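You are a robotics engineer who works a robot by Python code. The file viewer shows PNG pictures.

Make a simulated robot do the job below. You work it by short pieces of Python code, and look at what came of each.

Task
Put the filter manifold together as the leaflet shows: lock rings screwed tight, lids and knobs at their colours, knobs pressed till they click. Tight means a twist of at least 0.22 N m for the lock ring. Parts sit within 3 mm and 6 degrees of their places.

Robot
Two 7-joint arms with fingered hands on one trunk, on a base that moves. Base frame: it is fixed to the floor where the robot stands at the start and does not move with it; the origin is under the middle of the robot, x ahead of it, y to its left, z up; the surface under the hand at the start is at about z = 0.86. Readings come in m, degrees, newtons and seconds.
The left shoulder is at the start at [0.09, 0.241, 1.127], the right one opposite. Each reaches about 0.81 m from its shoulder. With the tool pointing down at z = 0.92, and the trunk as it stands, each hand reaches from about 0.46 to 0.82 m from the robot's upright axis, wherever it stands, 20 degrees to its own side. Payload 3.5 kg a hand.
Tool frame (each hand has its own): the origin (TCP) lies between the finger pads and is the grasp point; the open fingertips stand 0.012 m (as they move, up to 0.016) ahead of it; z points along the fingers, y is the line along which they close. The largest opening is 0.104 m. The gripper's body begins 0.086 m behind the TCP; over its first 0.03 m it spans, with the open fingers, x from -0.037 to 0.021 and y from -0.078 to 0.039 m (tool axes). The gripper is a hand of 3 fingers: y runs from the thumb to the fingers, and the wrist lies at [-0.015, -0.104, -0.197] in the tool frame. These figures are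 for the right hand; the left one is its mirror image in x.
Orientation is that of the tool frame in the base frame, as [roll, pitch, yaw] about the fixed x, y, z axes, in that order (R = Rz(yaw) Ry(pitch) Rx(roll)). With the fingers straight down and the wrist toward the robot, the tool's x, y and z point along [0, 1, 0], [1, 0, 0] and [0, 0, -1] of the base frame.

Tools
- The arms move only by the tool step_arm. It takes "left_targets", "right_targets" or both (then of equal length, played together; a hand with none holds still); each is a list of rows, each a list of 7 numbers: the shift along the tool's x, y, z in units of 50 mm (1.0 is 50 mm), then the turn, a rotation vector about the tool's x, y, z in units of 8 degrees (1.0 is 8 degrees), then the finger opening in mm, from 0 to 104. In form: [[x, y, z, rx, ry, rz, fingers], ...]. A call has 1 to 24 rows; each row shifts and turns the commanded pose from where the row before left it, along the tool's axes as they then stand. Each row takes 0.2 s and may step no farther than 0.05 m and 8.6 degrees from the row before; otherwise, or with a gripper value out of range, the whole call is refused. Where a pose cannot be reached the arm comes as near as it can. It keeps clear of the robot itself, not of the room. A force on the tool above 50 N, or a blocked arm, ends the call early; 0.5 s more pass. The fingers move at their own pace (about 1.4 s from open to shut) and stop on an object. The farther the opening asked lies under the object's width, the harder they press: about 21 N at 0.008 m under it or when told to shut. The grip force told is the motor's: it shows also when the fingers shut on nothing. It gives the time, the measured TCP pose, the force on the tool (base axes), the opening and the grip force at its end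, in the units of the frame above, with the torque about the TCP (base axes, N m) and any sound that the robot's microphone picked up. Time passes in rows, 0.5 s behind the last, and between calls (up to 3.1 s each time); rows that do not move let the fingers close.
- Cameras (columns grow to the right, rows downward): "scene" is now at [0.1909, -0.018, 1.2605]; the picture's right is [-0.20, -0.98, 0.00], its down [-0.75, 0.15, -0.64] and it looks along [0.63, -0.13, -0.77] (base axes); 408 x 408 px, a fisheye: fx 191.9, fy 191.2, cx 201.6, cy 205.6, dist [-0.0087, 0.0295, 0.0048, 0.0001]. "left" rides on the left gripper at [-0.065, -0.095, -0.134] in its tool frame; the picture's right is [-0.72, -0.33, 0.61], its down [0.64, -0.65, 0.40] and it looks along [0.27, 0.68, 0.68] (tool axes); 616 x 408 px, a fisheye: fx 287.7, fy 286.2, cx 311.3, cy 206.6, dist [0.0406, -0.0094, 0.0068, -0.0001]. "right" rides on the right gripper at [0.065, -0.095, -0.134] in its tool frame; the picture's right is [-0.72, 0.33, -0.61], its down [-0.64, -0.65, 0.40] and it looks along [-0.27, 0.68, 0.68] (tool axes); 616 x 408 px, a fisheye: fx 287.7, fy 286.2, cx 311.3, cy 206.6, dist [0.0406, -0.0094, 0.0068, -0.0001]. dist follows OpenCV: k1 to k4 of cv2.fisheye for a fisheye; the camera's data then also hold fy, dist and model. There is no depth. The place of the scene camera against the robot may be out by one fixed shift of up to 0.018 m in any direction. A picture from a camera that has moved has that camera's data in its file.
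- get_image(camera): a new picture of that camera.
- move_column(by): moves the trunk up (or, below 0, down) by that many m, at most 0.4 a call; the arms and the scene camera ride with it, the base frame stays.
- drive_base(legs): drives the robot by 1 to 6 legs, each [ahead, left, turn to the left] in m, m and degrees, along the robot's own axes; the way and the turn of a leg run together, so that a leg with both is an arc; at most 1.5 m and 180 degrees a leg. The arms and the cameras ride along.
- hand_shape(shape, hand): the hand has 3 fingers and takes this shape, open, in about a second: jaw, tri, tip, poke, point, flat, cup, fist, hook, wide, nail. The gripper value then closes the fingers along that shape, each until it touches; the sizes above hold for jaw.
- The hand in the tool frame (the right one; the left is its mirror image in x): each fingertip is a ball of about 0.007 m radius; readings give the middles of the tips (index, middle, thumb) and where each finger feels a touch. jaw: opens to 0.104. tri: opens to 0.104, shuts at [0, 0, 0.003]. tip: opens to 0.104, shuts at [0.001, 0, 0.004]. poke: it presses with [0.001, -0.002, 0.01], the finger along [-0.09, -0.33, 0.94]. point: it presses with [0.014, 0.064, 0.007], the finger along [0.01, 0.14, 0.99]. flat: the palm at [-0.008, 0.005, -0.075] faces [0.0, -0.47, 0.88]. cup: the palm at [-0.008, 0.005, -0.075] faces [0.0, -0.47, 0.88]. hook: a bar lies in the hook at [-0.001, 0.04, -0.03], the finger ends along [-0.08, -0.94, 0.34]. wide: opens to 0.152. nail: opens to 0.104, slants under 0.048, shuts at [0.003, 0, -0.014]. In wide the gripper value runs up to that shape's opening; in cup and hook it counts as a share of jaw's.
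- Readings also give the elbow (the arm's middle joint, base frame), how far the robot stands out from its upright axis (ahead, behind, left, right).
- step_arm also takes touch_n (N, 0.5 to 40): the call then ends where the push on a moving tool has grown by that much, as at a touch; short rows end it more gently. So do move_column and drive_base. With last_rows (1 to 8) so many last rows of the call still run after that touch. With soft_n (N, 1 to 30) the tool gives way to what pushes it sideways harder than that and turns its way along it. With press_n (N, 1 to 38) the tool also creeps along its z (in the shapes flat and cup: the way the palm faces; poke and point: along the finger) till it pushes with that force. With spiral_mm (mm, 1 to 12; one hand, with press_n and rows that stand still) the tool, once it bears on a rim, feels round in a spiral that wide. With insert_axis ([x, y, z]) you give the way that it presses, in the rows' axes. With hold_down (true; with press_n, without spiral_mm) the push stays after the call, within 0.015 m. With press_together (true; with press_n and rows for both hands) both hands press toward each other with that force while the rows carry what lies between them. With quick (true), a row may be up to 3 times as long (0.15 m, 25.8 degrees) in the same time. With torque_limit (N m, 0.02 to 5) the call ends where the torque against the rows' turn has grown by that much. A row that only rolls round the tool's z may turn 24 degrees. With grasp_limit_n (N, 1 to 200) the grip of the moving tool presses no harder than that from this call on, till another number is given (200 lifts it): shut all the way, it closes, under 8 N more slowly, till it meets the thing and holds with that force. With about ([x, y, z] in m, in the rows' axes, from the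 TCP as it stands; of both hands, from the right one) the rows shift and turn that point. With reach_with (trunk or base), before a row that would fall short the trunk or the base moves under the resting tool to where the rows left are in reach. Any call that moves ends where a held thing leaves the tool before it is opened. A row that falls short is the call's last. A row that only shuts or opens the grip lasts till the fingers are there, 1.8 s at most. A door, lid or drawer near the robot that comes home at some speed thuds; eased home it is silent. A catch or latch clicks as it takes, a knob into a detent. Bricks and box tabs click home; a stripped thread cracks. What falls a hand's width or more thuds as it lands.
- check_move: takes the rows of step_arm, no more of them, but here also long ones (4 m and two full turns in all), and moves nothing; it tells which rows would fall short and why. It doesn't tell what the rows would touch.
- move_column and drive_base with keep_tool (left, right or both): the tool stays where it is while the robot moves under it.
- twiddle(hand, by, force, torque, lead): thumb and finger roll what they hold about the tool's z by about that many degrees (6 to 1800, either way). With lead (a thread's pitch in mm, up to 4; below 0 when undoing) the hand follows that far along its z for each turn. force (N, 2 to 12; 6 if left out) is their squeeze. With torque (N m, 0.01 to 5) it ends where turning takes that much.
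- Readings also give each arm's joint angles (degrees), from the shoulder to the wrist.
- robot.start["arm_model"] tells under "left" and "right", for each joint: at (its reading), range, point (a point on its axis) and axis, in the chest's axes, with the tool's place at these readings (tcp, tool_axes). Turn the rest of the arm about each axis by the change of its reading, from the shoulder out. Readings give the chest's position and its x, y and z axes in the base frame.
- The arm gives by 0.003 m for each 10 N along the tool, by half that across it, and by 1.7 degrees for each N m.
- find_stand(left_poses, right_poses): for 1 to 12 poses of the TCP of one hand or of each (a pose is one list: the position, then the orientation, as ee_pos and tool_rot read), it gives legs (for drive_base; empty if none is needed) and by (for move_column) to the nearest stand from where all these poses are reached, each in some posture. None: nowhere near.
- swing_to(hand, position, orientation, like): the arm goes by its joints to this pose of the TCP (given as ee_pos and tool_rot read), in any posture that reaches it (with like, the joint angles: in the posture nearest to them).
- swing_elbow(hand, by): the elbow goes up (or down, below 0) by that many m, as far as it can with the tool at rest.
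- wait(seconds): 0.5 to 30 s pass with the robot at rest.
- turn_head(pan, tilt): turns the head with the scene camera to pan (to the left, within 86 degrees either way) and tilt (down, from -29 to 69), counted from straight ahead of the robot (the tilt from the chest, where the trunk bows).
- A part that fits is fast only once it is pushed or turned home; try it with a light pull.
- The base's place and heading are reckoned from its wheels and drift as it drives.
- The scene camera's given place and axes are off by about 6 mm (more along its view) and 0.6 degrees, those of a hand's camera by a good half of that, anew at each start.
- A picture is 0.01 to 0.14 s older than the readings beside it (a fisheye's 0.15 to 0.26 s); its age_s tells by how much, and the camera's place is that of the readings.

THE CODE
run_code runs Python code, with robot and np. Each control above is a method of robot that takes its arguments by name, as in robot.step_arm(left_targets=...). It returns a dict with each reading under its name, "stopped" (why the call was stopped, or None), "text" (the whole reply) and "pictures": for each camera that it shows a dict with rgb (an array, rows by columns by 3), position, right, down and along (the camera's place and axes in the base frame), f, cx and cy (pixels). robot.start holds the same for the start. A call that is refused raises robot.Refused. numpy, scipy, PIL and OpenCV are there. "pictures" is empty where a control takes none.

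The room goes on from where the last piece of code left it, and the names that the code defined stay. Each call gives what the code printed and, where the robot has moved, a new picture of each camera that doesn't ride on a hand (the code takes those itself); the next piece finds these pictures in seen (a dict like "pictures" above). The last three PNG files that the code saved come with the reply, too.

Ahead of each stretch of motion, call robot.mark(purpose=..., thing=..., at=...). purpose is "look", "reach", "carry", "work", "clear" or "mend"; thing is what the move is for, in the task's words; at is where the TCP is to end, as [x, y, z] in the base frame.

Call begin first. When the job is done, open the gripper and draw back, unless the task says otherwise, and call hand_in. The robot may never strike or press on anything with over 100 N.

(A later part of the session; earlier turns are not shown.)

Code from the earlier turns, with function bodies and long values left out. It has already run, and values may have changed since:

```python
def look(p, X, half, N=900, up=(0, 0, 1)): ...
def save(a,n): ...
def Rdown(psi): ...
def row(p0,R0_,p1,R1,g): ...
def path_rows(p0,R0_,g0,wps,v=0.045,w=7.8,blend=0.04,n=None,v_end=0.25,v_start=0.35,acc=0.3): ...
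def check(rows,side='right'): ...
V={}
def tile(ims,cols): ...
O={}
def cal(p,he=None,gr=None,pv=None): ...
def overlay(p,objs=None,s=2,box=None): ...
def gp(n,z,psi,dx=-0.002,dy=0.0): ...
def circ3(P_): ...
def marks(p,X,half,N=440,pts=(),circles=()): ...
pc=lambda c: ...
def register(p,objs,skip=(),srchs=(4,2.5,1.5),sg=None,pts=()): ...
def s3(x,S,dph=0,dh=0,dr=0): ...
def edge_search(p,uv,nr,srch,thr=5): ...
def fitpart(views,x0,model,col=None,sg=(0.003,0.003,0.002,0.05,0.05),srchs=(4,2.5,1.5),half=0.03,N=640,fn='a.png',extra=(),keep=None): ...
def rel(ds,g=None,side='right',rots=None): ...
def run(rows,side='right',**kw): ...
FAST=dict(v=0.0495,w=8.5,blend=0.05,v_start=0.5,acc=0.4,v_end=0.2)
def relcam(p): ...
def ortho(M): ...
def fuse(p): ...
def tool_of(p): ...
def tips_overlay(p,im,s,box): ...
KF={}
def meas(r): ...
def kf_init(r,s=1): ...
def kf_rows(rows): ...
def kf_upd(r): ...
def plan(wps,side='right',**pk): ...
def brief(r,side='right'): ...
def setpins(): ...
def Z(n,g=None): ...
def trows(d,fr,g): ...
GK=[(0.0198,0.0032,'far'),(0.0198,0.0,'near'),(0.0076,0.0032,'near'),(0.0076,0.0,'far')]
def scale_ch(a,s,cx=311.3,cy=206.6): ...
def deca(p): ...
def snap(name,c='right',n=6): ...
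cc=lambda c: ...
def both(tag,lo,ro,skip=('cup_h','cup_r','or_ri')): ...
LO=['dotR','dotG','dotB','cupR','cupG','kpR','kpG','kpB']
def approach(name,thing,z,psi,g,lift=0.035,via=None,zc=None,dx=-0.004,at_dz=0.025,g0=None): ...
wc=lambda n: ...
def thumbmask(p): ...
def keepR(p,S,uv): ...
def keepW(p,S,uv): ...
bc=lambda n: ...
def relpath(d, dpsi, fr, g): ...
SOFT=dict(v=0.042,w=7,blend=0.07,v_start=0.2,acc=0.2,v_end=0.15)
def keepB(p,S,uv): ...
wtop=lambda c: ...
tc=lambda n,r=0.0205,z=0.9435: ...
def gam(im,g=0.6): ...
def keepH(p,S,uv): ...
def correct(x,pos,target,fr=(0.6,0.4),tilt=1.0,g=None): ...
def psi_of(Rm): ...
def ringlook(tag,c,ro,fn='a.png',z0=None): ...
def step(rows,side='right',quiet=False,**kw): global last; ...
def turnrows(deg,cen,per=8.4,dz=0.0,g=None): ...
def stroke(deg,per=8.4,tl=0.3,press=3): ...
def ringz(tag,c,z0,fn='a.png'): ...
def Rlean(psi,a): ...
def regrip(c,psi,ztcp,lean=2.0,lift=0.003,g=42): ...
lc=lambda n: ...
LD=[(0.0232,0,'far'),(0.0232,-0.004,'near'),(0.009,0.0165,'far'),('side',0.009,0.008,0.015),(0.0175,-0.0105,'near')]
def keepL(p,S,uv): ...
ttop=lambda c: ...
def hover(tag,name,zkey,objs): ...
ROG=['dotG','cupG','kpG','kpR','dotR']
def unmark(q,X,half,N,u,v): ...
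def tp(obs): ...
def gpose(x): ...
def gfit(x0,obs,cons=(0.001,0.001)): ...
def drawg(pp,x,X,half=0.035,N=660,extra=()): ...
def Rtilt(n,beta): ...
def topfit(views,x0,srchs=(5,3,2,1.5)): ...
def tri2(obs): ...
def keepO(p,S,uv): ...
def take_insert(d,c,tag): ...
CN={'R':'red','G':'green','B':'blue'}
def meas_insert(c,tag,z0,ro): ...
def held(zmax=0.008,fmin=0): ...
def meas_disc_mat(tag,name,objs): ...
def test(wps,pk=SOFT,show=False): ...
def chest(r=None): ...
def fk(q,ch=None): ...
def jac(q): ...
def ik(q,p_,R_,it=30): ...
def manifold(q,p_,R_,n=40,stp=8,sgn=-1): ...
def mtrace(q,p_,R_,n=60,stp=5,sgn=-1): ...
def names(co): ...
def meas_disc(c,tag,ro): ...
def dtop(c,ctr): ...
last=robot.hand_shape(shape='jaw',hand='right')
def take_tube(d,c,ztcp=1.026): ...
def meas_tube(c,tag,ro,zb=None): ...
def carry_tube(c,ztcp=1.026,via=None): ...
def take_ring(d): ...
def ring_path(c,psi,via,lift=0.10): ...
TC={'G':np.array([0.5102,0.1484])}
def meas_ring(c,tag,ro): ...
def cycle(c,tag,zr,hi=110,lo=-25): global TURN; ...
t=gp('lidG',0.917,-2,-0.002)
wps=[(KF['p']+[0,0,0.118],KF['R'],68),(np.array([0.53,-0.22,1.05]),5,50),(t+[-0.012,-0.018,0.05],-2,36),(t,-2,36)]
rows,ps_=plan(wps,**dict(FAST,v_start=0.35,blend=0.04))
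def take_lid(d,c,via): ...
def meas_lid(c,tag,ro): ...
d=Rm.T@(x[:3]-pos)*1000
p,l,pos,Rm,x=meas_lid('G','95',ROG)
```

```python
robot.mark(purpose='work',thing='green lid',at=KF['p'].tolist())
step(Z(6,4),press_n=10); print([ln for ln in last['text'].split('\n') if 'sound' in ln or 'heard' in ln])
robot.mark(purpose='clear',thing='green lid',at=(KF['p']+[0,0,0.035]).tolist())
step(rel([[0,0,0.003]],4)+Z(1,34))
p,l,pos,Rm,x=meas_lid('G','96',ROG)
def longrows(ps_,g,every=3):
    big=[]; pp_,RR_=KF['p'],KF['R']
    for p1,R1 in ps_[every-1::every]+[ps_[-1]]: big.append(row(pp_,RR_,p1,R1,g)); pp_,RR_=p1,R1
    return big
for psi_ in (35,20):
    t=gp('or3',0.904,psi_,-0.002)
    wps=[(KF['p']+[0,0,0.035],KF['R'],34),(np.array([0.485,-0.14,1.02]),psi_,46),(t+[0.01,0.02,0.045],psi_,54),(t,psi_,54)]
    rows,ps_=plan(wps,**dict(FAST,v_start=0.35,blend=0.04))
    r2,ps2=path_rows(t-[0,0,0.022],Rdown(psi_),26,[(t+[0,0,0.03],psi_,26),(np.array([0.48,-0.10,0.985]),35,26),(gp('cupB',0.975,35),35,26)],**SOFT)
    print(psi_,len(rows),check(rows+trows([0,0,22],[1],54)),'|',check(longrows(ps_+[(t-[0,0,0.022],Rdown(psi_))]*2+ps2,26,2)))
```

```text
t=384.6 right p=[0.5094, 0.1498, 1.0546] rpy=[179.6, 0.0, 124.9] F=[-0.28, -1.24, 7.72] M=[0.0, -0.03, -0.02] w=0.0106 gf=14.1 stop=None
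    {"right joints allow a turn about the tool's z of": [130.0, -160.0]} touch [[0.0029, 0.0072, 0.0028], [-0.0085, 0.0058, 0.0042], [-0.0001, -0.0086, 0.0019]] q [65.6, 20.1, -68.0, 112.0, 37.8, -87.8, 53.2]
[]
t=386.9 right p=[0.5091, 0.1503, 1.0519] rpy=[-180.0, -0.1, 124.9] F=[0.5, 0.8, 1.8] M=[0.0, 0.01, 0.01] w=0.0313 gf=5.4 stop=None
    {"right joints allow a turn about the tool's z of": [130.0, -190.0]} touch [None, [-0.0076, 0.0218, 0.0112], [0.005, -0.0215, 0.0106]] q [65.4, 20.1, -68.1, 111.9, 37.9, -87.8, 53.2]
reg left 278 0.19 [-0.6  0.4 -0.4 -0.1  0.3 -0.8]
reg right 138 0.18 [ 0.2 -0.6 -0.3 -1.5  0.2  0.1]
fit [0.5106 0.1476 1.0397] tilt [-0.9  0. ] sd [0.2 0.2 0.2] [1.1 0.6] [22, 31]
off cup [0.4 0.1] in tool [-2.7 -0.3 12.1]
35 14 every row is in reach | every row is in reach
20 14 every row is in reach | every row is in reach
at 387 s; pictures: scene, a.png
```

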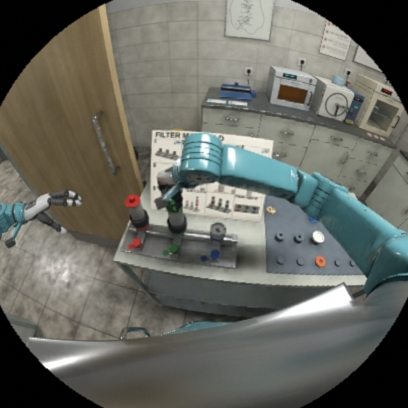

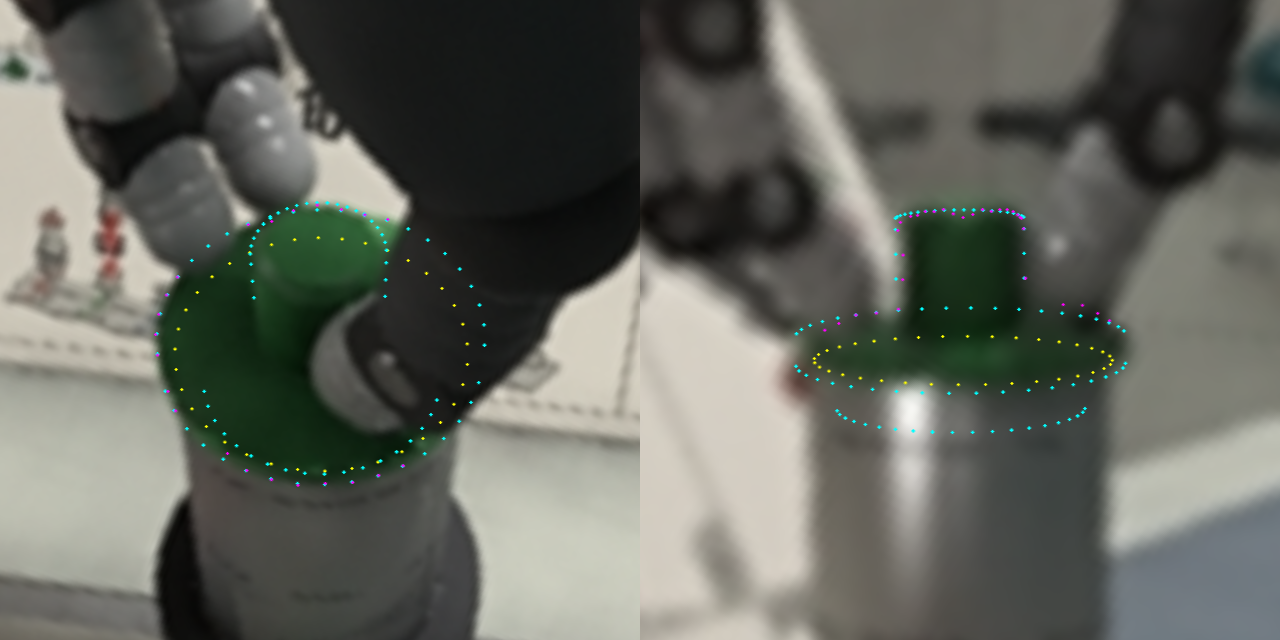

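```python
psi_=30
t=gp('or3',0.904,psi_,-0.002)
wps=[(KF['p']+[0,0,0.042],KF['R'],36),(np.array([0.485,-0.14,1.02]),psi_,46),(t+[0.01,0.02,0.045],psi_,54),(t,psi_,54)]
rows,ps_=plan(wps,**dict(FAST,v_start=0.3,blend=0.04))
for p_,R_ in ps_: print(p_.round(3),end='')
print()
robot.mark(purpose='reach',thing='orange gasket',at=(t-[0,0,0.022]).tolist())
run(rows+Z(3,54))
p,pos,Rm,d=hover('97','or3','or_z',['or3','wh3','lidB','br1'])
x=topfit([p],np.r_[O['or3']['xy'],0.8803,0,0],srchs=(3,2,1.5))
x=fitpart([p],np.r_[O['or3']['xy'],0.8771,0,0],GK[:2],'O',sg=(0.002,0.002,0.0005,0.005,0.005),half=0.035,keep=keepR)
d=Rm.T@(x[:3]+[0,0,0.0032]-pos)*1000; print('gasket top in tool',d.round(1))
```

```text
[0.509 0.148 1.069][0.507 0.126 1.089][0.503 0.078 1.078][0.499 0.031 1.065][ 0.495 -0.017  1.053][ 0.491 -0.065  1.04 ][ 0.487 -0.112  1.027][ 0.474 -0.158  1.013][ 0.453 -0.199  0.996][ 0.431 -0.24   0.98 ][ 0.408 -0.281  0.963][ 0.388 -0.318  0.938][ 0.381 -0.331  0.913][ 0.379 -0.335  0.904]
t=390.5 right p=[0.3807, -0.3308, 0.8999] rpy=[179.9, 0.3, 120.2] F=[-0.07, 0.07, -0.72] M=[0.01, -0.01, 0.02] w=0.0529 gf=0.1 stop=None
    {"right joints allow a turn about the tool's z of": [130.0, -270.0]} touch None q [56.8, 106.2, -109.3, 118.7, 15.5, -1.4, 52.6]
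    off cmd [ 1.2  4.1 -3.6] [-0.16 -0.11  0.21]
reg right 63 0.18 [ 0.8 -0.   0.2 -0.4 -0.4 -1.8]
or3 in tool [-4.5 -4.3 19.9]
[ 0.3802 -0.3368  0.8801] [0.003 0.039 0.999] 2.3 85.8 [15] low 0.8761
fit [ 0.38   -0.3372  0.8772] tilt [ 0. -0.] sd [0.5 0.2 0.5] [0.3 0.3] [20]
gasket top in tool [-4.5 -4.4 19.7]
at 391 s; pictures: scene, b.png, a.png
```

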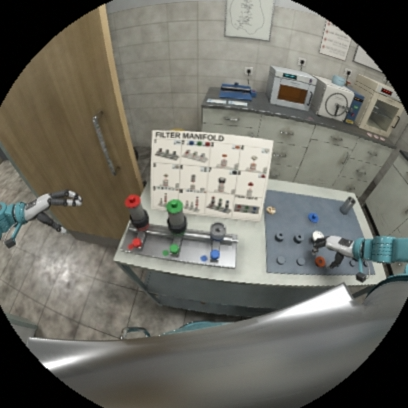

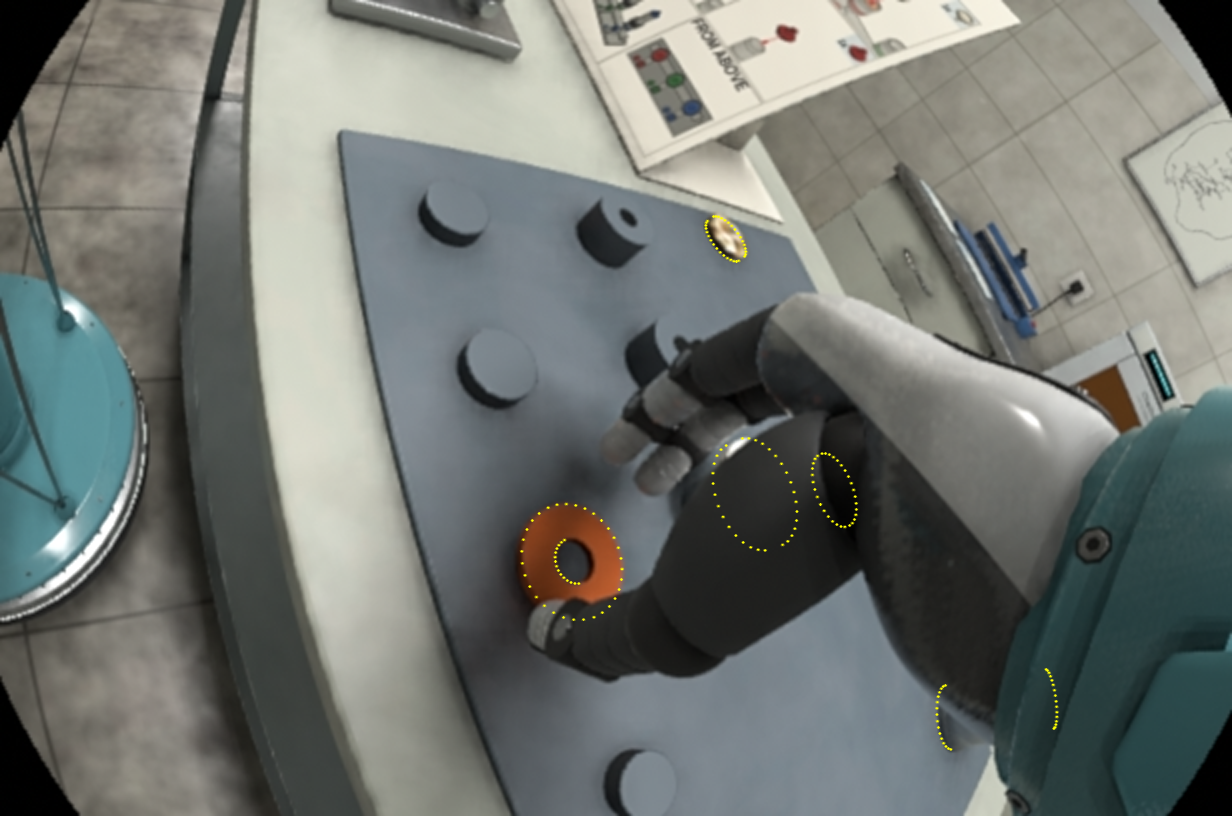

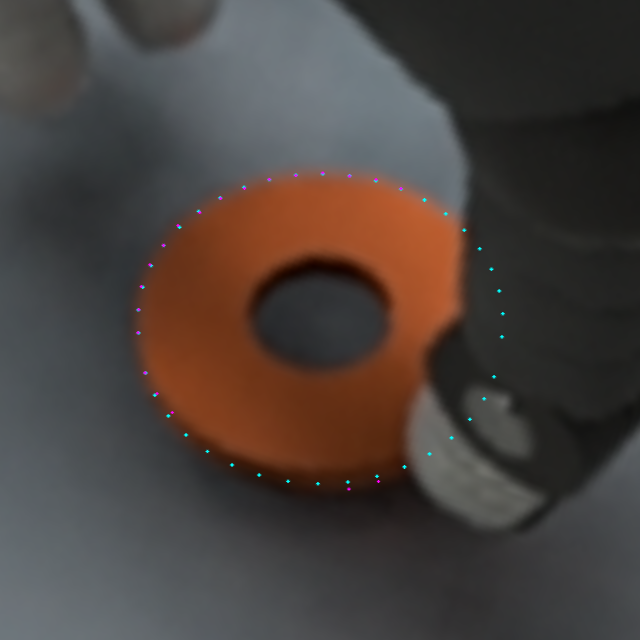

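```python
dd=np.array([d[0]+2,d[1],d[2]-1.0])
robot.mark(purpose='reach',thing='orange gasket',at=(pos+Rm@dd/1000).tolist())
rows=[[*(dd*[0.6,0.6,0.35]/50),0,0,0,53],[*(dd*[0.4,0.4,0.45]/50),0,0,0,52],[*(dd*[0,0,0.2]/50),0,0,0,52]]
run(rows+[[0,0,0,0,0,0,26]]+Z(1,26),grasp_limit_n=8)
p=snap('R98'); register(p,['br1','lidB','or3'],srchs=(4,2.5,1.5)); pos,Rm=tool_of(p)
x=fitpart([p],np.r_[O['or3']['xy'],0.8771,0,0],GK[:2],'O',sg=(0.002,0.002,0.001,0.03,0.03),half=0.035,keep=keepR)
d=Rm.T@(x[:3]+[0,0,0.0032]-pos)*1000; print('gasket top in tool',d.round(1),last['right_fingertips'])
```

```text
t=392.7 right p=[0.378, -0.3371, 0.882] rpy=[179.9, 0.3, 120.2] F=[0.12, 0.04, 0.29] M=[0.0, 0.02, 0.02] w=0.0327 gf=8.0 stop=None
    {"right joints allow a turn about the tool's z of": [30.0, -270.0]} touch [[0.0058, 0.0185, 0.0047], [-0.01, 0.0181, 0.0033], [0.0002, -0.0186, 0.0032]] q [66.9, 104.8, -120.1, 115.4, 14.1, -0.5, 51.7]
    off cmd [ 0.4 -0.6  0.4] [-0.27 -0.08  0.15]
reg right 57 0.25 [-0.2  0.1 -0.1  0.4 -0.6 -2.7]
fit [ 0.3793 -0.337   0.877 ] tilt [ 0.1 -0.7] sd [0.8 0.2 0.9] [1.2 0.8] [22]
gasket top in tool [-1.2  0.4  2.1] [[0.0055, 0.0235, 0.0039], [-0.0107, 0.0244, 0.0024], [0.0, -0.0251, 0.0031]]
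at 393 s; pictures: scene, a.png
```

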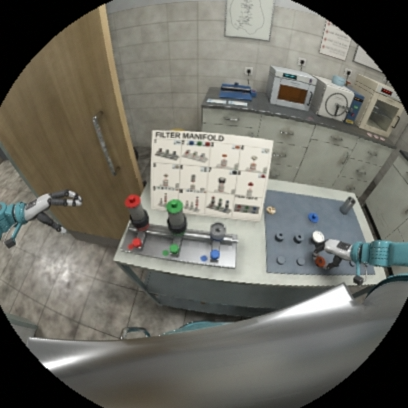

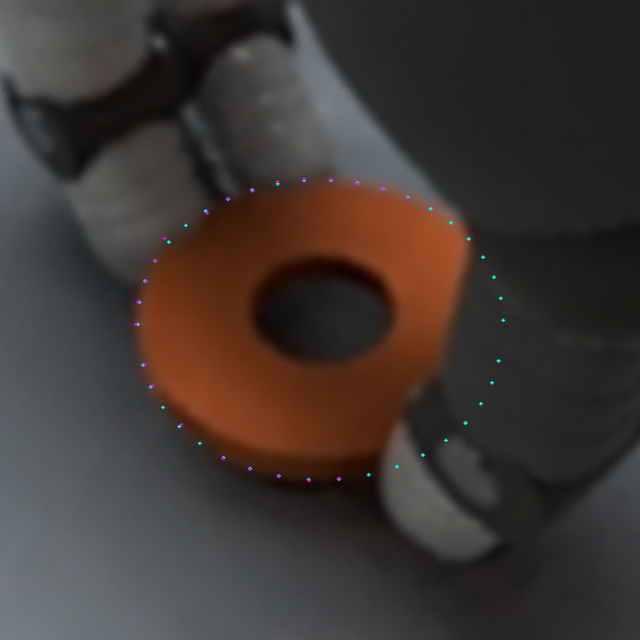

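```python
ROB=['dotB','cupB','kpB','kpG','dotG','cupG']
p0=KF['p']; tgt=gp('cupB',0.973,35,-0.003,0)
wps=[(p0+[0,0,0.04],KF['R'],26),(np.array([0.465,-0.10,0.975]),35,26),(tgt+[-0.003,-0.025,0.012],35,26),(tgt,35,26)]
rows,ps_=plan(wps,**SOFT); print(len(rows))
for p_,R_ in ps_: print(p_.round(3),end='')
print()
robot.mark(purpose='carry',thing='orange gasket to the blue station',at=(tgt-[0,0,0.008]).tolist())
run(rows+Z(3,26)); O['or3']['gone']=True
LO=['dotR','dotG','dotB','cupR','cupG','cupB','kpR','kpG','kpB']
def meas_gasket(c,tag,ro):
    p,l=both(tag,LO,ro); pos,Rm=tool_of(p)
    x=fitpart([p,l],np.r_[pos+Rm@[-0.003,0,0.006],0,0],GK[:2],'O',half=0.035,extra=[(O['cup'+c]['xy'],0.021,0.955)],keep=keepR,srchs=(6,4,2.5,1.5))
    ctr,r_=circ3([pos+Rm@t for t in last['right_fingertips']])
    print('off cup',((x[:2]-O['cup'+c]['xy'])*1000).round(1),'top in tool',(Rm.T@(x[:3]+[0,0,0.0032]-pos)*1000).round(1),'tips',((ctr-O['cup'+c]['xy'])*1000).round(1)); return p,l,pos,Rm,x
if not last['stopped']:
    p,l,pos,Rm,x=meas_gasket('B','99',ROB)
    save(overlay(l,LO),'b.png')
```

```text
15
[ 0.378 -0.337  0.89 ][ 0.379 -0.335  0.905][ 0.385 -0.319  0.921][ 0.395 -0.292  0.932][ 0.408 -0.257  0.94 ][ 0.421 -0.221  0.948][ 0.434 -0.185  0.956][ 0.447 -0.15   0.964][ 0.459 -0.113  0.971][ 0.469 -0.076  0.977][ 0.476 -0.04   0.981][ 0.482 -0.012  0.982][0.485 0.009 0.98 ][0.487 0.022 0.976][0.487 0.027 0.973]
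t=396.4 right p=[0.489, 0.0238, 0.9723] rpy=[180.0, -0.3, 125.0] F=[0.09, 0.05, 0.02] M=[0.02, -0.01, 0.01] w=0.0338 gf=8.3 stop=None
    {"right joints allow a turn about the tool's z of": [110.0, -220.0]} touch [[0.0052, 0.0186, 0.0041], [-0.0087, 0.0179, 0.0026], [-0.0005, -0.0192, 0.0027]] q [55.3, 46.8, -74.0, 126.6, 32.7, -70.9, 53.9]
    off cmd [ 1.5 -3.4 -0.8] [ 0.23  0.18 -0.06]
reg left 305 0.18 [-0.6  0.3 -0.3  0.1  0.1 -1.1]
reg right 179 0.2 [ 0.2 -0.1 -0.4  0.3  1.9 -0.1]
fit [0.4894 0.0231 0.9668] tilt [0.7 0.3] sd [0.3 0.2 0.3] [0.9 0.6] [22, 31]
off cup [ 0.2 -1.5] top in tool [-1.5 -0.   1.9] tips [ 1.5 -2.8]
at 396 s; pictures: scene, a.png, b.png
```

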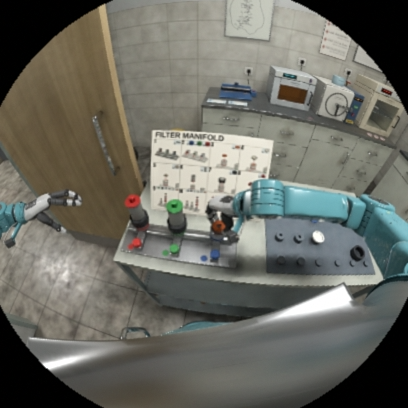

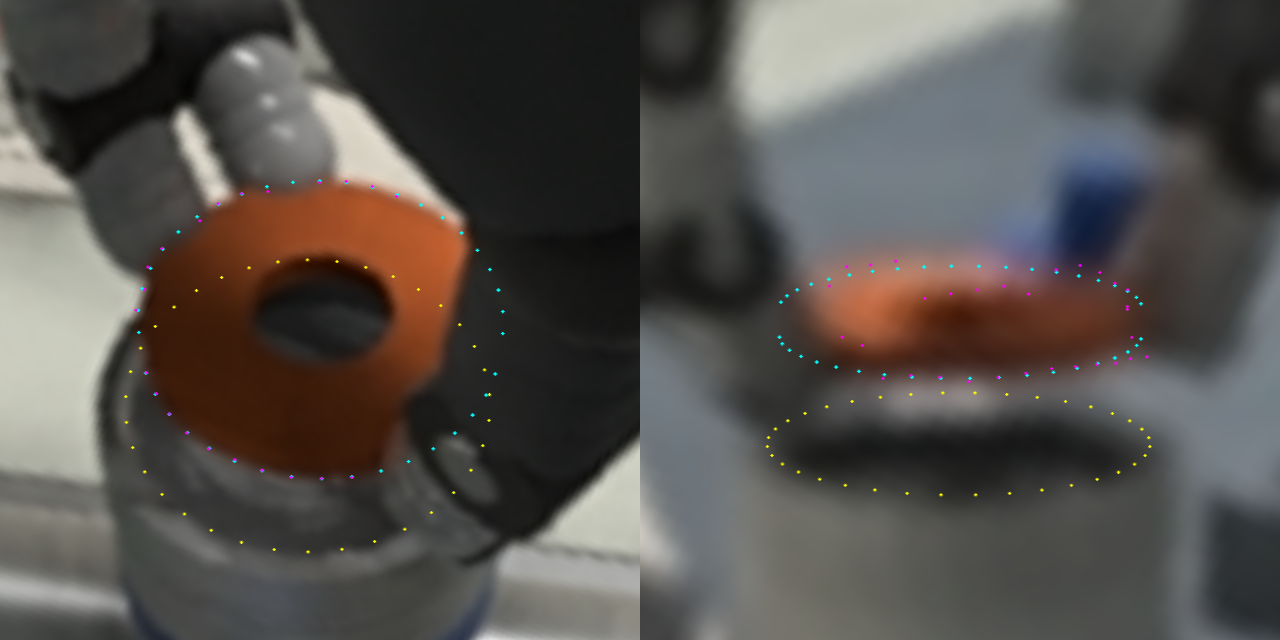

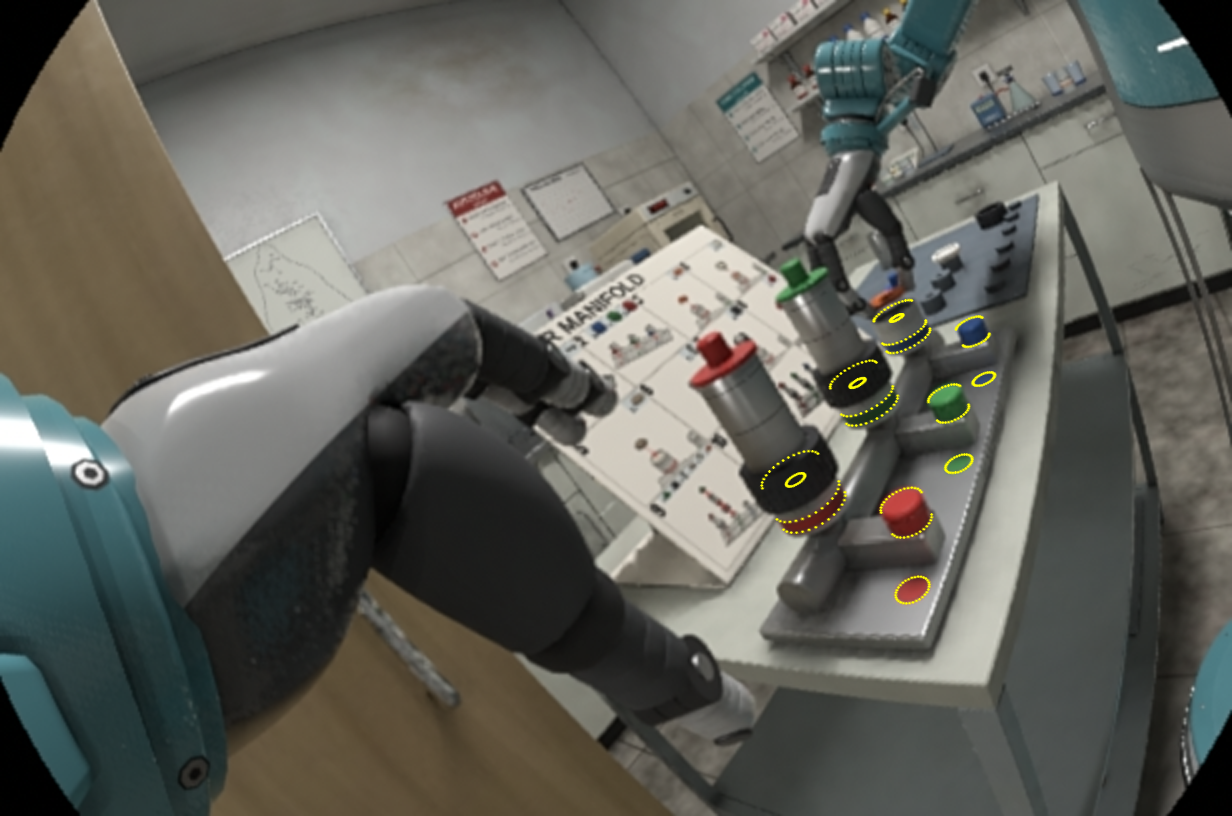

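```python
robot.mark(purpose='carry',thing='orange gasket into the blue station',at=(pos+np.r_[O['cupB']['xy'],0.9598]-x[:3]).tolist())
step(correct(x,pos,np.r_[O['cupB']['xy'],0.9603],tilt=0)+Z(3,26),touch_n=1.5)
p,l,pos,Rm,x=meas_gasket('B','100',ROB)
```

```text
t=397.6 right p=[0.4869, 0.026, 0.966] rpy=[180.0, -0.3, 125.0] F=[-0.3, -0.14, -0.08] M=[0.0, -0.01, 0.0] w=0.0338 gf=8.6 stop=None
    {"right joints allow a turn about the tool's z of": [110.0, -220.0]} touch [[0.0049, 0.0193, 0.0042], [-0.0088, 0.0183, 0.0032], [0.0003, -0.0189, 0.0028]] q [54.6, 46.3, -74.4, 126.0, 31.6, -70.5, 54.0]
    off cmd [-0.5 -1.6 -0.4] [0.15 0.09 0.06]
reg left 306 0.19 [-0.7  0.3 -0.3  0.2  0.3 -0.7]
reg right 173 0.2 [0.4 0.2 0.2 1.3 1.5 0.5]
fit [0.4879 0.0254 0.9611] tilt [1.5 0.6] sd [0.3 0.2 0.4] [1.2 0.6] [22, 24]
off cup [-1.3  0.9] top in tool [-1.2 -0.3  1.4] tips [ 0.5 -0.6]
at 398 s; pictures: scene, a.png
```

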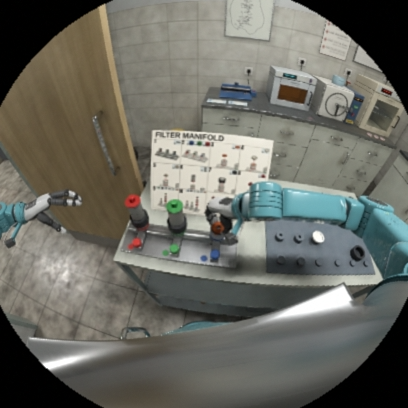

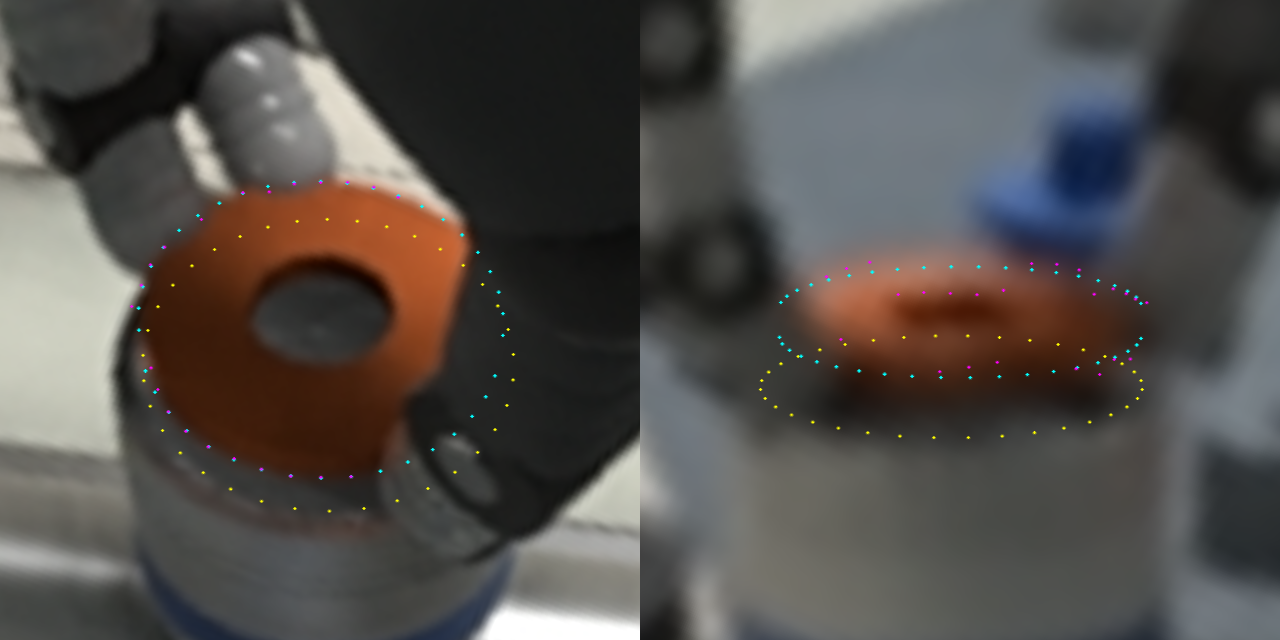

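```python
step(rel([[0.0007,-0.0006,-0.0005]],26)+Z(2,26))
p,l,pos,Rm,x=meas_gasket('B','101',ROB)
```

```text
t=398.3 right p=[0.4881, 0.0242, 0.9657] rpy=[180.0, -0.3, 125.0] F=[0.17, -0.26, -0.08] M=[0.02, -0.01, 0.0] w=0.0338 gf=8.0 stop=None
    {"right joints allow a turn about the tool's z of": [110.0, -220.0]} touch [[0.0054, 0.0183, 0.0043], [-0.009, 0.0176, 0.0032], [-0.0002, -0.0197, 0.0036]] q [54.7, 46.5, -74.3, 125.9, 31.8, -70.2, 53.9]
    off cmd [ 0.2 -2.1  0.4] [0.22 0.06 0.03]
reg left 307 0.19 [-0.7  0.4 -0.3  0.1  0.2 -0.9]
reg right 176 0.22 [ 0.2 -0.7 -0.   0.3  2.1 -0.4]
fit [0.4887 0.0242 0.9615] tilt [1.8 0.5] sd [0.4 0.2 0.4] [1.2 0.6] [22, 24]
off cup [-0.5 -0.4] top in tool [-1.3 -0.5  1.3] tips [ 1.3 -1.7]
at 398 s; pictures: scene, a.png
```

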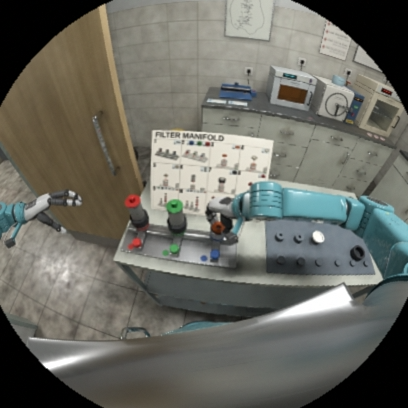

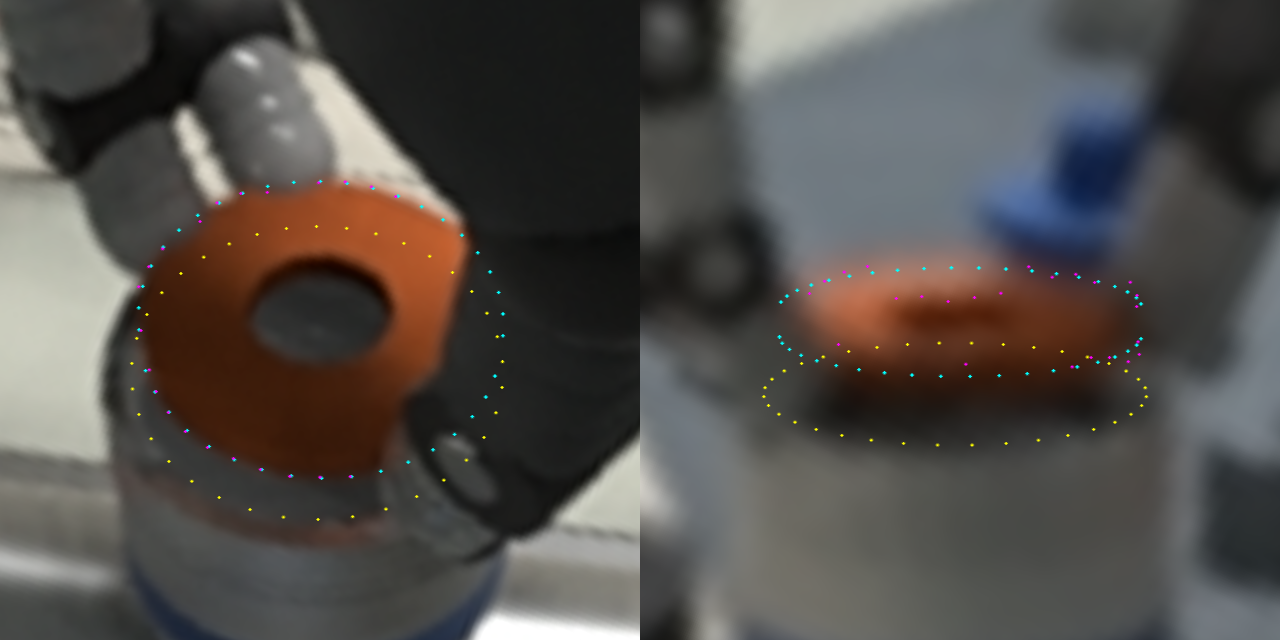

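```python
robot.mark(purpose='clear',thing='orange gasket in the blue station',at=KF['p'].tolist())
step([[0,0,0,0,0,0,46]]+Z(1,46))
p,l=both('102',LO,ROB); pos,Rm=tool_of(p)
Xc=np.r_[O['cupB']['xy'],0.953]
ex=[(O['cupB']['xy'],0.021,0.955),(O['cupB']['xy'],0.0076,0.951)]
save(tile([gam(marks(p,Xc,0.035,640,circles=ex)),marks(l,Xc,0.035,640,circles=ex)],2),'a.png')
for psi_ in (35,20):
    t=gp('wh3',0.925,psi_,-0.002)
    wps=[(KF['p']+[0,0,0.03],KF['R'],46),(t+[0.003,0.03,0.05],psi_,64),(t,psi_,64)]
    rows,ps_=plan(wps,**dict(FAST,v_start=0.35))
    r2,ps2=path_rows(t-[0,0,0.026],Rdown(psi_),26,[(t+[0,0,0.08],psi_,26),(gp('cupB',1.02,35)+[0,-0.03,0],35,26),(gp('cupB',0.997,35),35,26)],**SOFT)
    print(psi_,len(rows),check(rows+trows([0,0,26],[1],54)),'|',check(longrows(ps_+[(t-[0,0,0.026],Rdown(psi_))]*2+ps2,26,2)))
```

```text
t=399.7 right p=[0.488, 0.0243, 0.9657] rpy=[180.0, -0.3, 125.0] F=[-0.1, 0.02, -0.01] M=[0.01, -0.01, -0.01] w=0.0451 gf=0.1 stop=None
    {"right joints allow a turn about the tool's z of": [110.0, -220.0]} touch None q [54.7, 46.5, -74.3, 125.9, 31.8, -70.3, 53.9]
    off cmd [ 0.1 -2.   0.2] [0.16 0.06 0.01]
reg left 305 0.19 [-0.7  0.3 -0.3  0.1  0.4 -0.7]
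reg right 178 0.21 [ 0.3 -0.7  0.   0.4  1.7 -0.5]
35 11 every row is in reach | every row is in reach
20 11 every row is in reach | every row is in reach
at 400 s; pictures: scene, a.png
```

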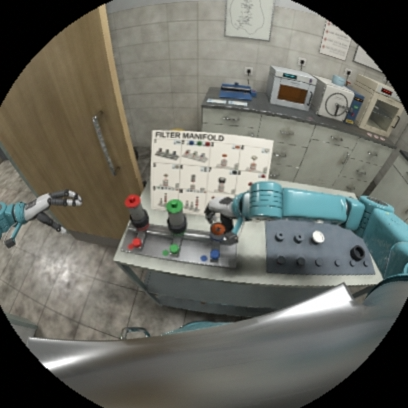

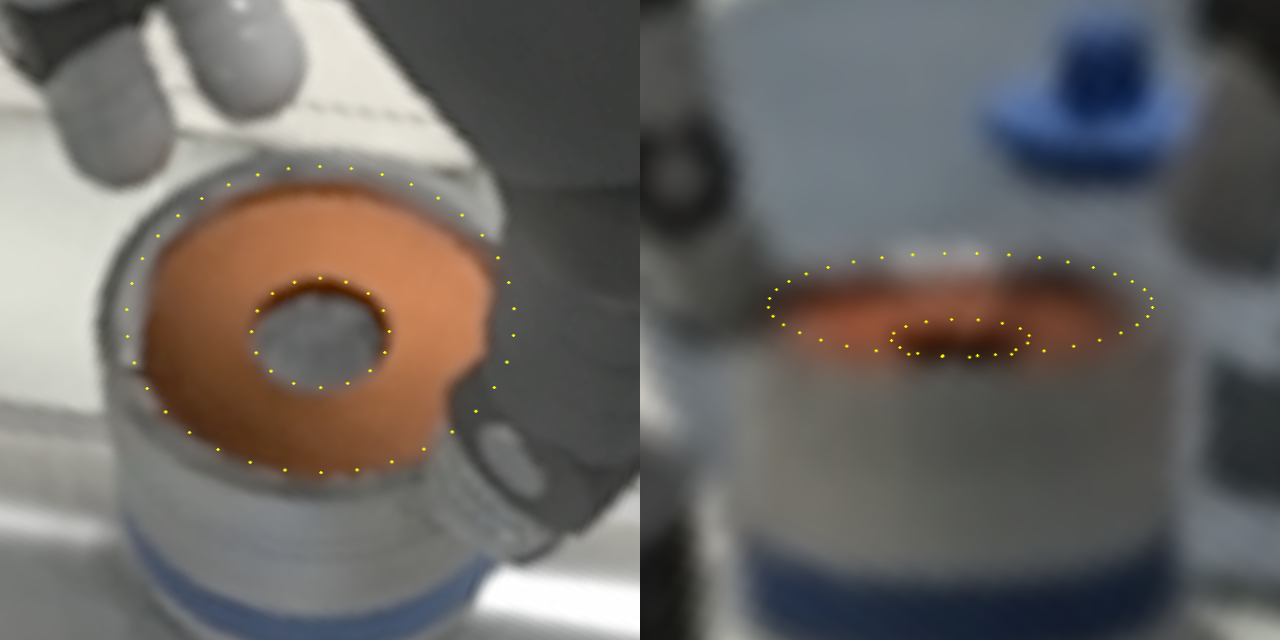

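```python
psi_=25
t=gp('wh3',0.925,psi_,-0.002)
wps=[(KF['p']+[0,0,0.03],KF['R'],46),(t+[0.003,0.03,0.05],psi_,64),(t,psi_,64)]
rows,ps_=plan(wps,**dict(FAST,v_start=0.35))
robot.mark(purpose='reach',thing='white insert',at=(t-[0,0,0.026]).tolist())
run(rows+Z(3,64))
p,pos,Rm,d=hover('103','wh3','wh_z',['wh3','br1','lidB','ring3'])
```

```text
t=402.6 right p=[0.4682, -0.3508, 0.9274] rpy=[179.9, 0.1, 115.0] F=[0.03, -0.03, -0.27] M=[0.03, 0.01, -0.01] w=0.0634 gf=0.1 stop=None
    {"right joints allow a turn about the tool's z of": [0.0, 0.0]} touch None q [33.9, 101.1, -75.5, 109.6, 93.7, -7.6, -11.9]
    off cmd [ 0.3 -1.5  2.4] [-0.07 -0.15 -0.05]
reg right 49 0.26 [ 0.6 -0.2 -0.3 -1.9  0.9 -0.9]
wh3 in tool [-1.1 -0.5 27.8]
at 403 s; pictures: scene, b.png
```

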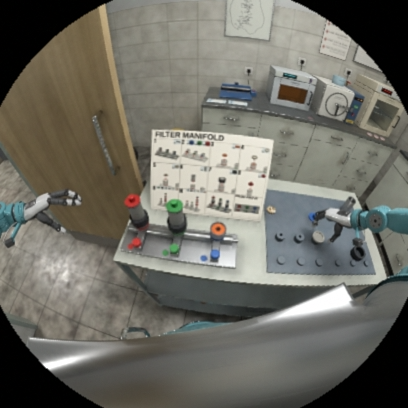

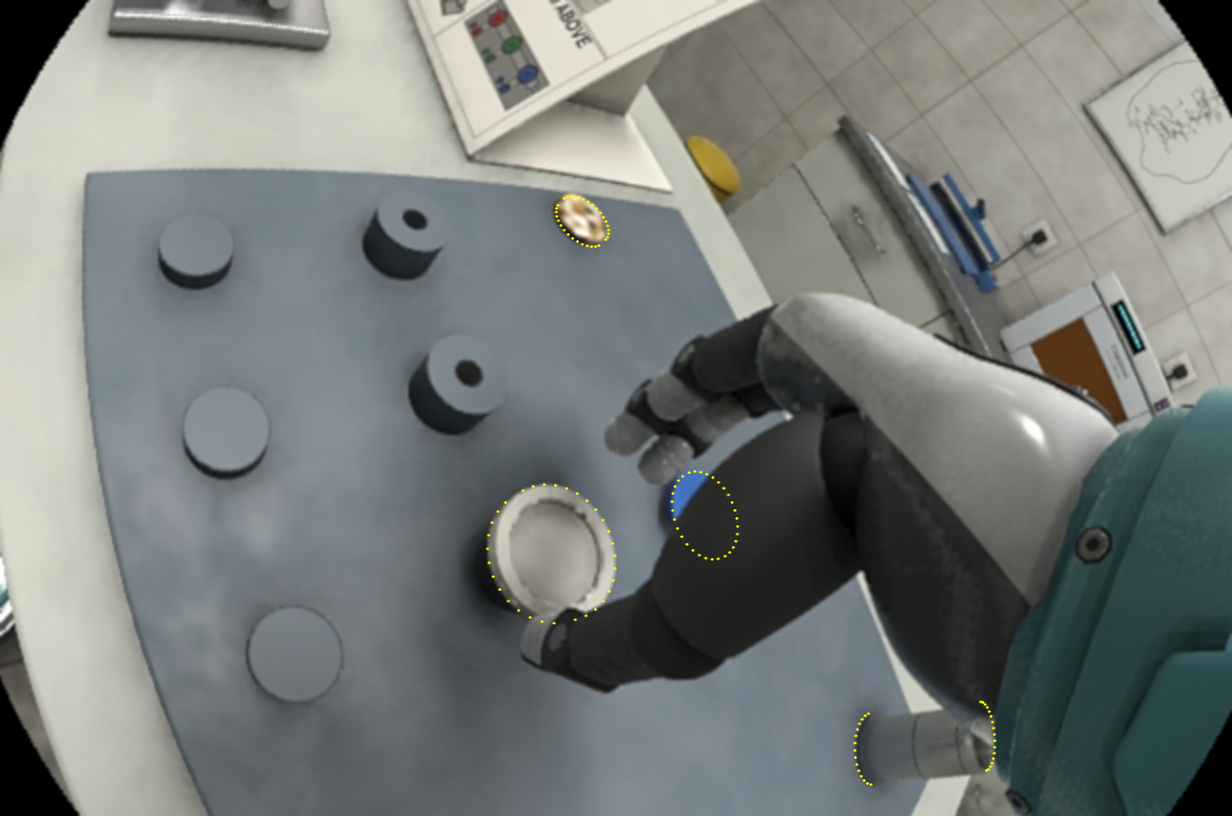

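```python
dd=np.array([d[0]+2,d[1],d[2]-0.8])
robot.mark(purpose='reach',thing='white insert',at=(pos+Rm@dd/1000).tolist())
run(trows(dd,[0.45,0.4,0.15],62)+[[0,0,0,0,0,0,34]],grasp_limit_n=12)
assert held(fmin=9)
p0=KF['p']; tgt=gp('cupB',0.997,35,-0.003,0)
wps=[(p0+[0,0,0.095],KF['R'],34),(np.array([0.495,-0.17,1.005]),33,34),(tgt+[0,-0.03,0.016],35,34),(tgt,35,34)]
rows,ps_=plan(wps,**dict(SOFT,v=0.048)); print(len(rows))
for p_,R_ in ps_: print(p_.round(3),end='')
print()
robot.mark(purpose='carry',thing='white insert to the blue station',at=(tgt-[0,0,0.036]).tolist())
run(rows+Z(3,34)); O['wh3']['gone']=True
p,l,pos,Rm,x,ctr=meas_insert('B','104',0.996,ROB)
```

```text
t=404.9 right p=[0.4683, -0.3497, 0.8995] rpy=[179.9, 0.1, 115.0] F=[0.8, 0.7, 0.4] M=[0.03, -0.05, 0.01] w=0.0395 gf=12.3 stop=None
    {"right joints allow a turn about the tool's z of": [0.0, 0.0]} touch [[0.0045, 0.0217, 0.0042], [-0.0089, 0.0235, 0.0044], [0.0002, -0.025, 0.002]] q [32.0, 97.2, -76.7, 106.5, 86.3, -4.9, -6.0]
    off cmd [ 0.8 -0.   0.7] [ 0.02 -0.08 -0.02]
14
[ 0.468 -0.349  0.908][ 0.468 -0.349  0.927][ 0.468 -0.347  0.955][ 0.471 -0.327  0.985][ 0.478 -0.283  0.998][ 0.485 -0.238  1.001][ 0.49  -0.191  1.004][ 0.492 -0.145  1.006][ 0.492 -0.098  1.008][ 0.49  -0.054  1.01 ][ 0.488 -0.019  1.01 ][0.488 0.006 1.007][0.487 0.021 1.   ][0.487 0.027 0.997]
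t=408.4 right p=[0.4872, 0.0271, 0.9977] rpy=[179.9, -0.3, 125.3] F=[-0.2, 0.49, -0.05] M=[0.01, 0.01, 0.01] w=0.04 gf=11.8 stop=None
    {"right joints allow a turn about the tool's z of": [110.0, -220.0]} touch [[0.0057, 0.022, 0.0032], [-0.0091, 0.023, 0.0037], [-0.0001, -0.0252, 0.0028]] q [51.8, 44.8, -65.3, 128.6, 35.3, -76.9, 49.7]
    off cmd [0.2 0.4 0.2] [0.34 0.12 0.22]
reg left 308 0.19 [-0.3  0.  -0.1 -0.  -0.2 -1.1]
reg right 184 0.24 [ 0.3  0.2 -0.7  0.1  1.2 -0.4]
fit [0.4897 0.0245 0.9963] tilt [0.6 3.5] sd [0.3 0.2 0.3] [0.9 0.5] [35, 42]
off cup [0.5 0. ] in tool [-4.1 -0.1  0.6] tip circle off [ 0.  -1.2] 0.0294
at 408 s; pictures: scene, a.png
```

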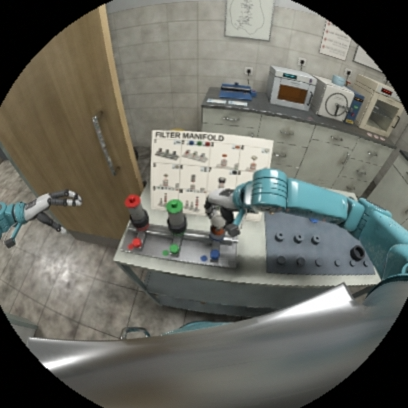

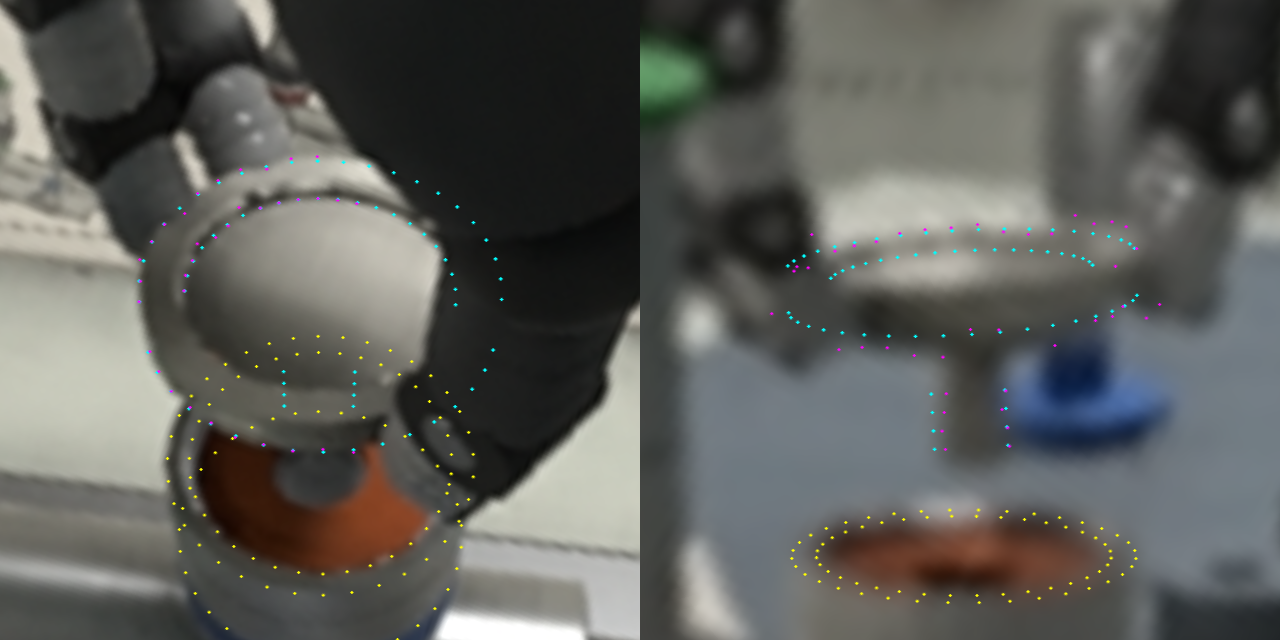

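```python
robot.mark(purpose='carry',thing='white insert into the blue station',at=(pos+[0,0.0004,-0.036]).tolist())
ds=[[0,0.0003,-0.004],[0,0.0001,-0.008],[0,0,-0.012],[0,0,-0.008],[0,0,-0.004],[0,0,-0.003]]
rots=[np.radians([0,-1.3,0]),np.radians([0,-0.7,0])]+[np.zeros(3)]*4
step(rel(ds,34,rots=rots)+Z(2,34),touch_n=3)
p,l=both('105',LO,ROB); pos,Rm=tool_of(p); print(pos.round(4))
Xc=np.r_[O['cupB']['xy'],0.958]
save(tile([marks(p,Xc,0.04,640,circles=wtop('B')),marks(l,Xc,0.04,640,circles=wtop('B'))],2),'a.png')
```

```text
t=410.8 right p=[0.4878, 0.0269, 0.9635] rpy=[178.6, 1.0, 125.3] F=[1.5, -0.5, 0.3] M=[0.01, -0.04, -0.03] w=0.0348 gf=8.2 stop=stopped in row 7 (right hand): the force on the tool changed by as much as was asked; the commanded pose now lies on the row's line, as far along as the tool got
    {"right joints allow a turn about the tool's z of": [50.0, -220.0]} touch [[0.0052, 0.0213, 0.0042], [-0.0096, 0.0213, 0.0059], [0.0006, -0.0246, 0.0038]] q [47.4, 44.3, -67.7, 126.3, 27.5, -72.9, 49.9]
reg left 307 0.2 [-0.3  0.1 -0.2  0.1  0.2 -0.9]
reg right 180 0.24 [ 0.7 -0.1 -0.3  1.   1.4 -0.6]
[0.4884 0.0288 0.9629]
at 411 s; pictures: scene, a.png
```

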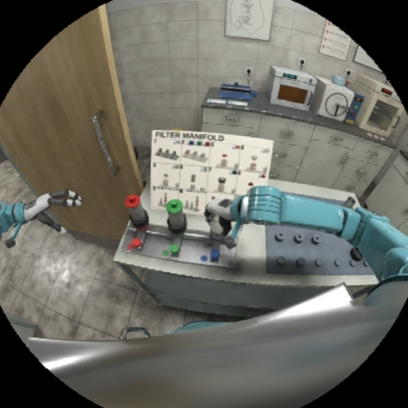

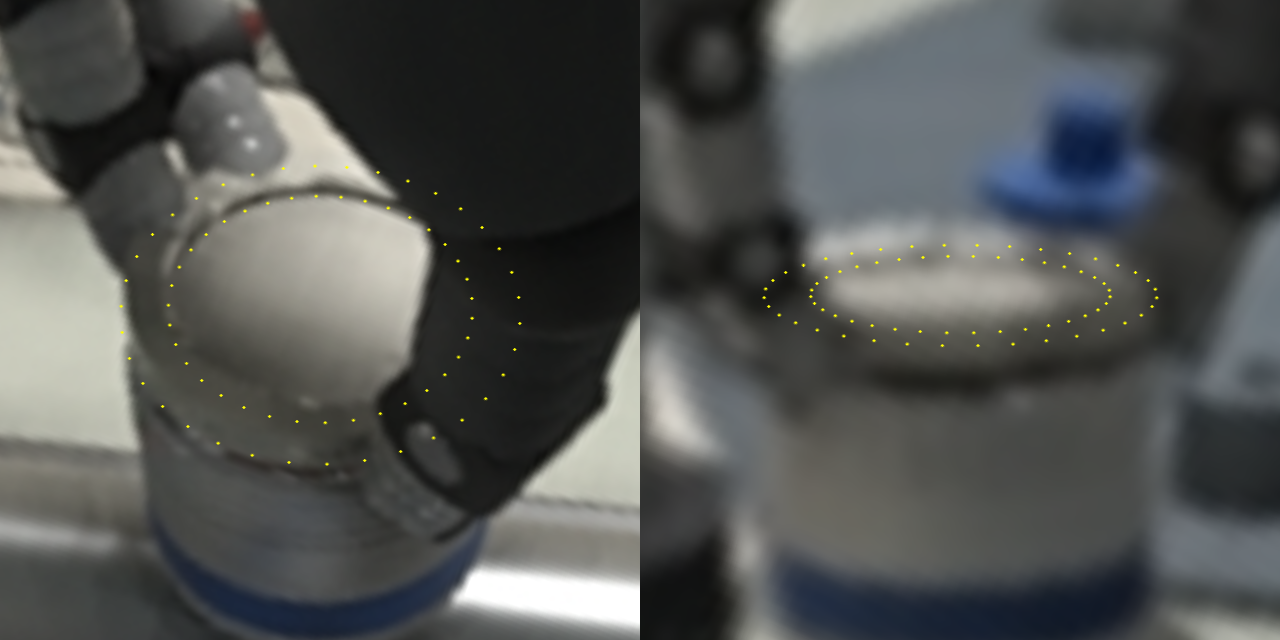

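```python
print(last['right_fingertips'],V['R104']['rd']['right_fingertips'], V['R70']['rd']['right_fingertips'])
p,l=both('106',LO,ROB); pos,Rm=tool_of(p)
WT2=[(0.0245,0,'far'),(0.0187,0,'far'),(0.0245,-0.006,'near')]
xi=fitpart([p,l],np.r_[O['cupB']['xy'],0.9635,0,0],WT2,None,sg=(0.002,0.002,0.002,0.05,0.05),half=0.035,keep=keepR,srchs=(3,2,1.5),fn='b.png')
print('insert off cup',((xi[:2]-O['cupB']['xy'])*1000).round(1),'in tool',(Rm.T@(xi[:3]-pos)*1000).round(1))
Xg=np.r_[O['cupG']['xy'],0.958]
save(tile([gam(look(cal(p),Xc,0.04,640)),gam(look(cal(l),Xc,0.04,640)),gam(look(cal(V['R70']),Xg,0.04,640)),gam(look(cal(V['L70']),Xg,0.04,640))],2),'a.png')
```

```text
[[0.0068, 0.0212, 0.0038], [-0.0106, 0.0243, 0.0043], [-0.0008, -0.0272, 0.0029]] [[0.0072, 0.0256, 0.0039], [-0.0112, 0.0275, 0.0039], [-0.0006, -0.0303, 0.0031]] [[0.0065, 0.0278, 0.0038], [-0.011, 0.0286, 0.0036], [0.0003, -0.0286, 0.0038]]
reg left 306 0.2 [-0.3  0.1 -0.2  0.1  0.2 -0.9]
reg right 181 0.24 [ 0.7 -0.1 -0.2  1.   1.5 -0.7]
fit [0.4906 0.0251 0.963 ] tilt [-4.5  0.1] sd [0.3 0.2 0.3] [0.7 0.7] [27, 55]
insert off cup [1.4 0.6] in tool [-4.3 -0.3  0. ]
at 411 s; pictures: b.png, a.png
```

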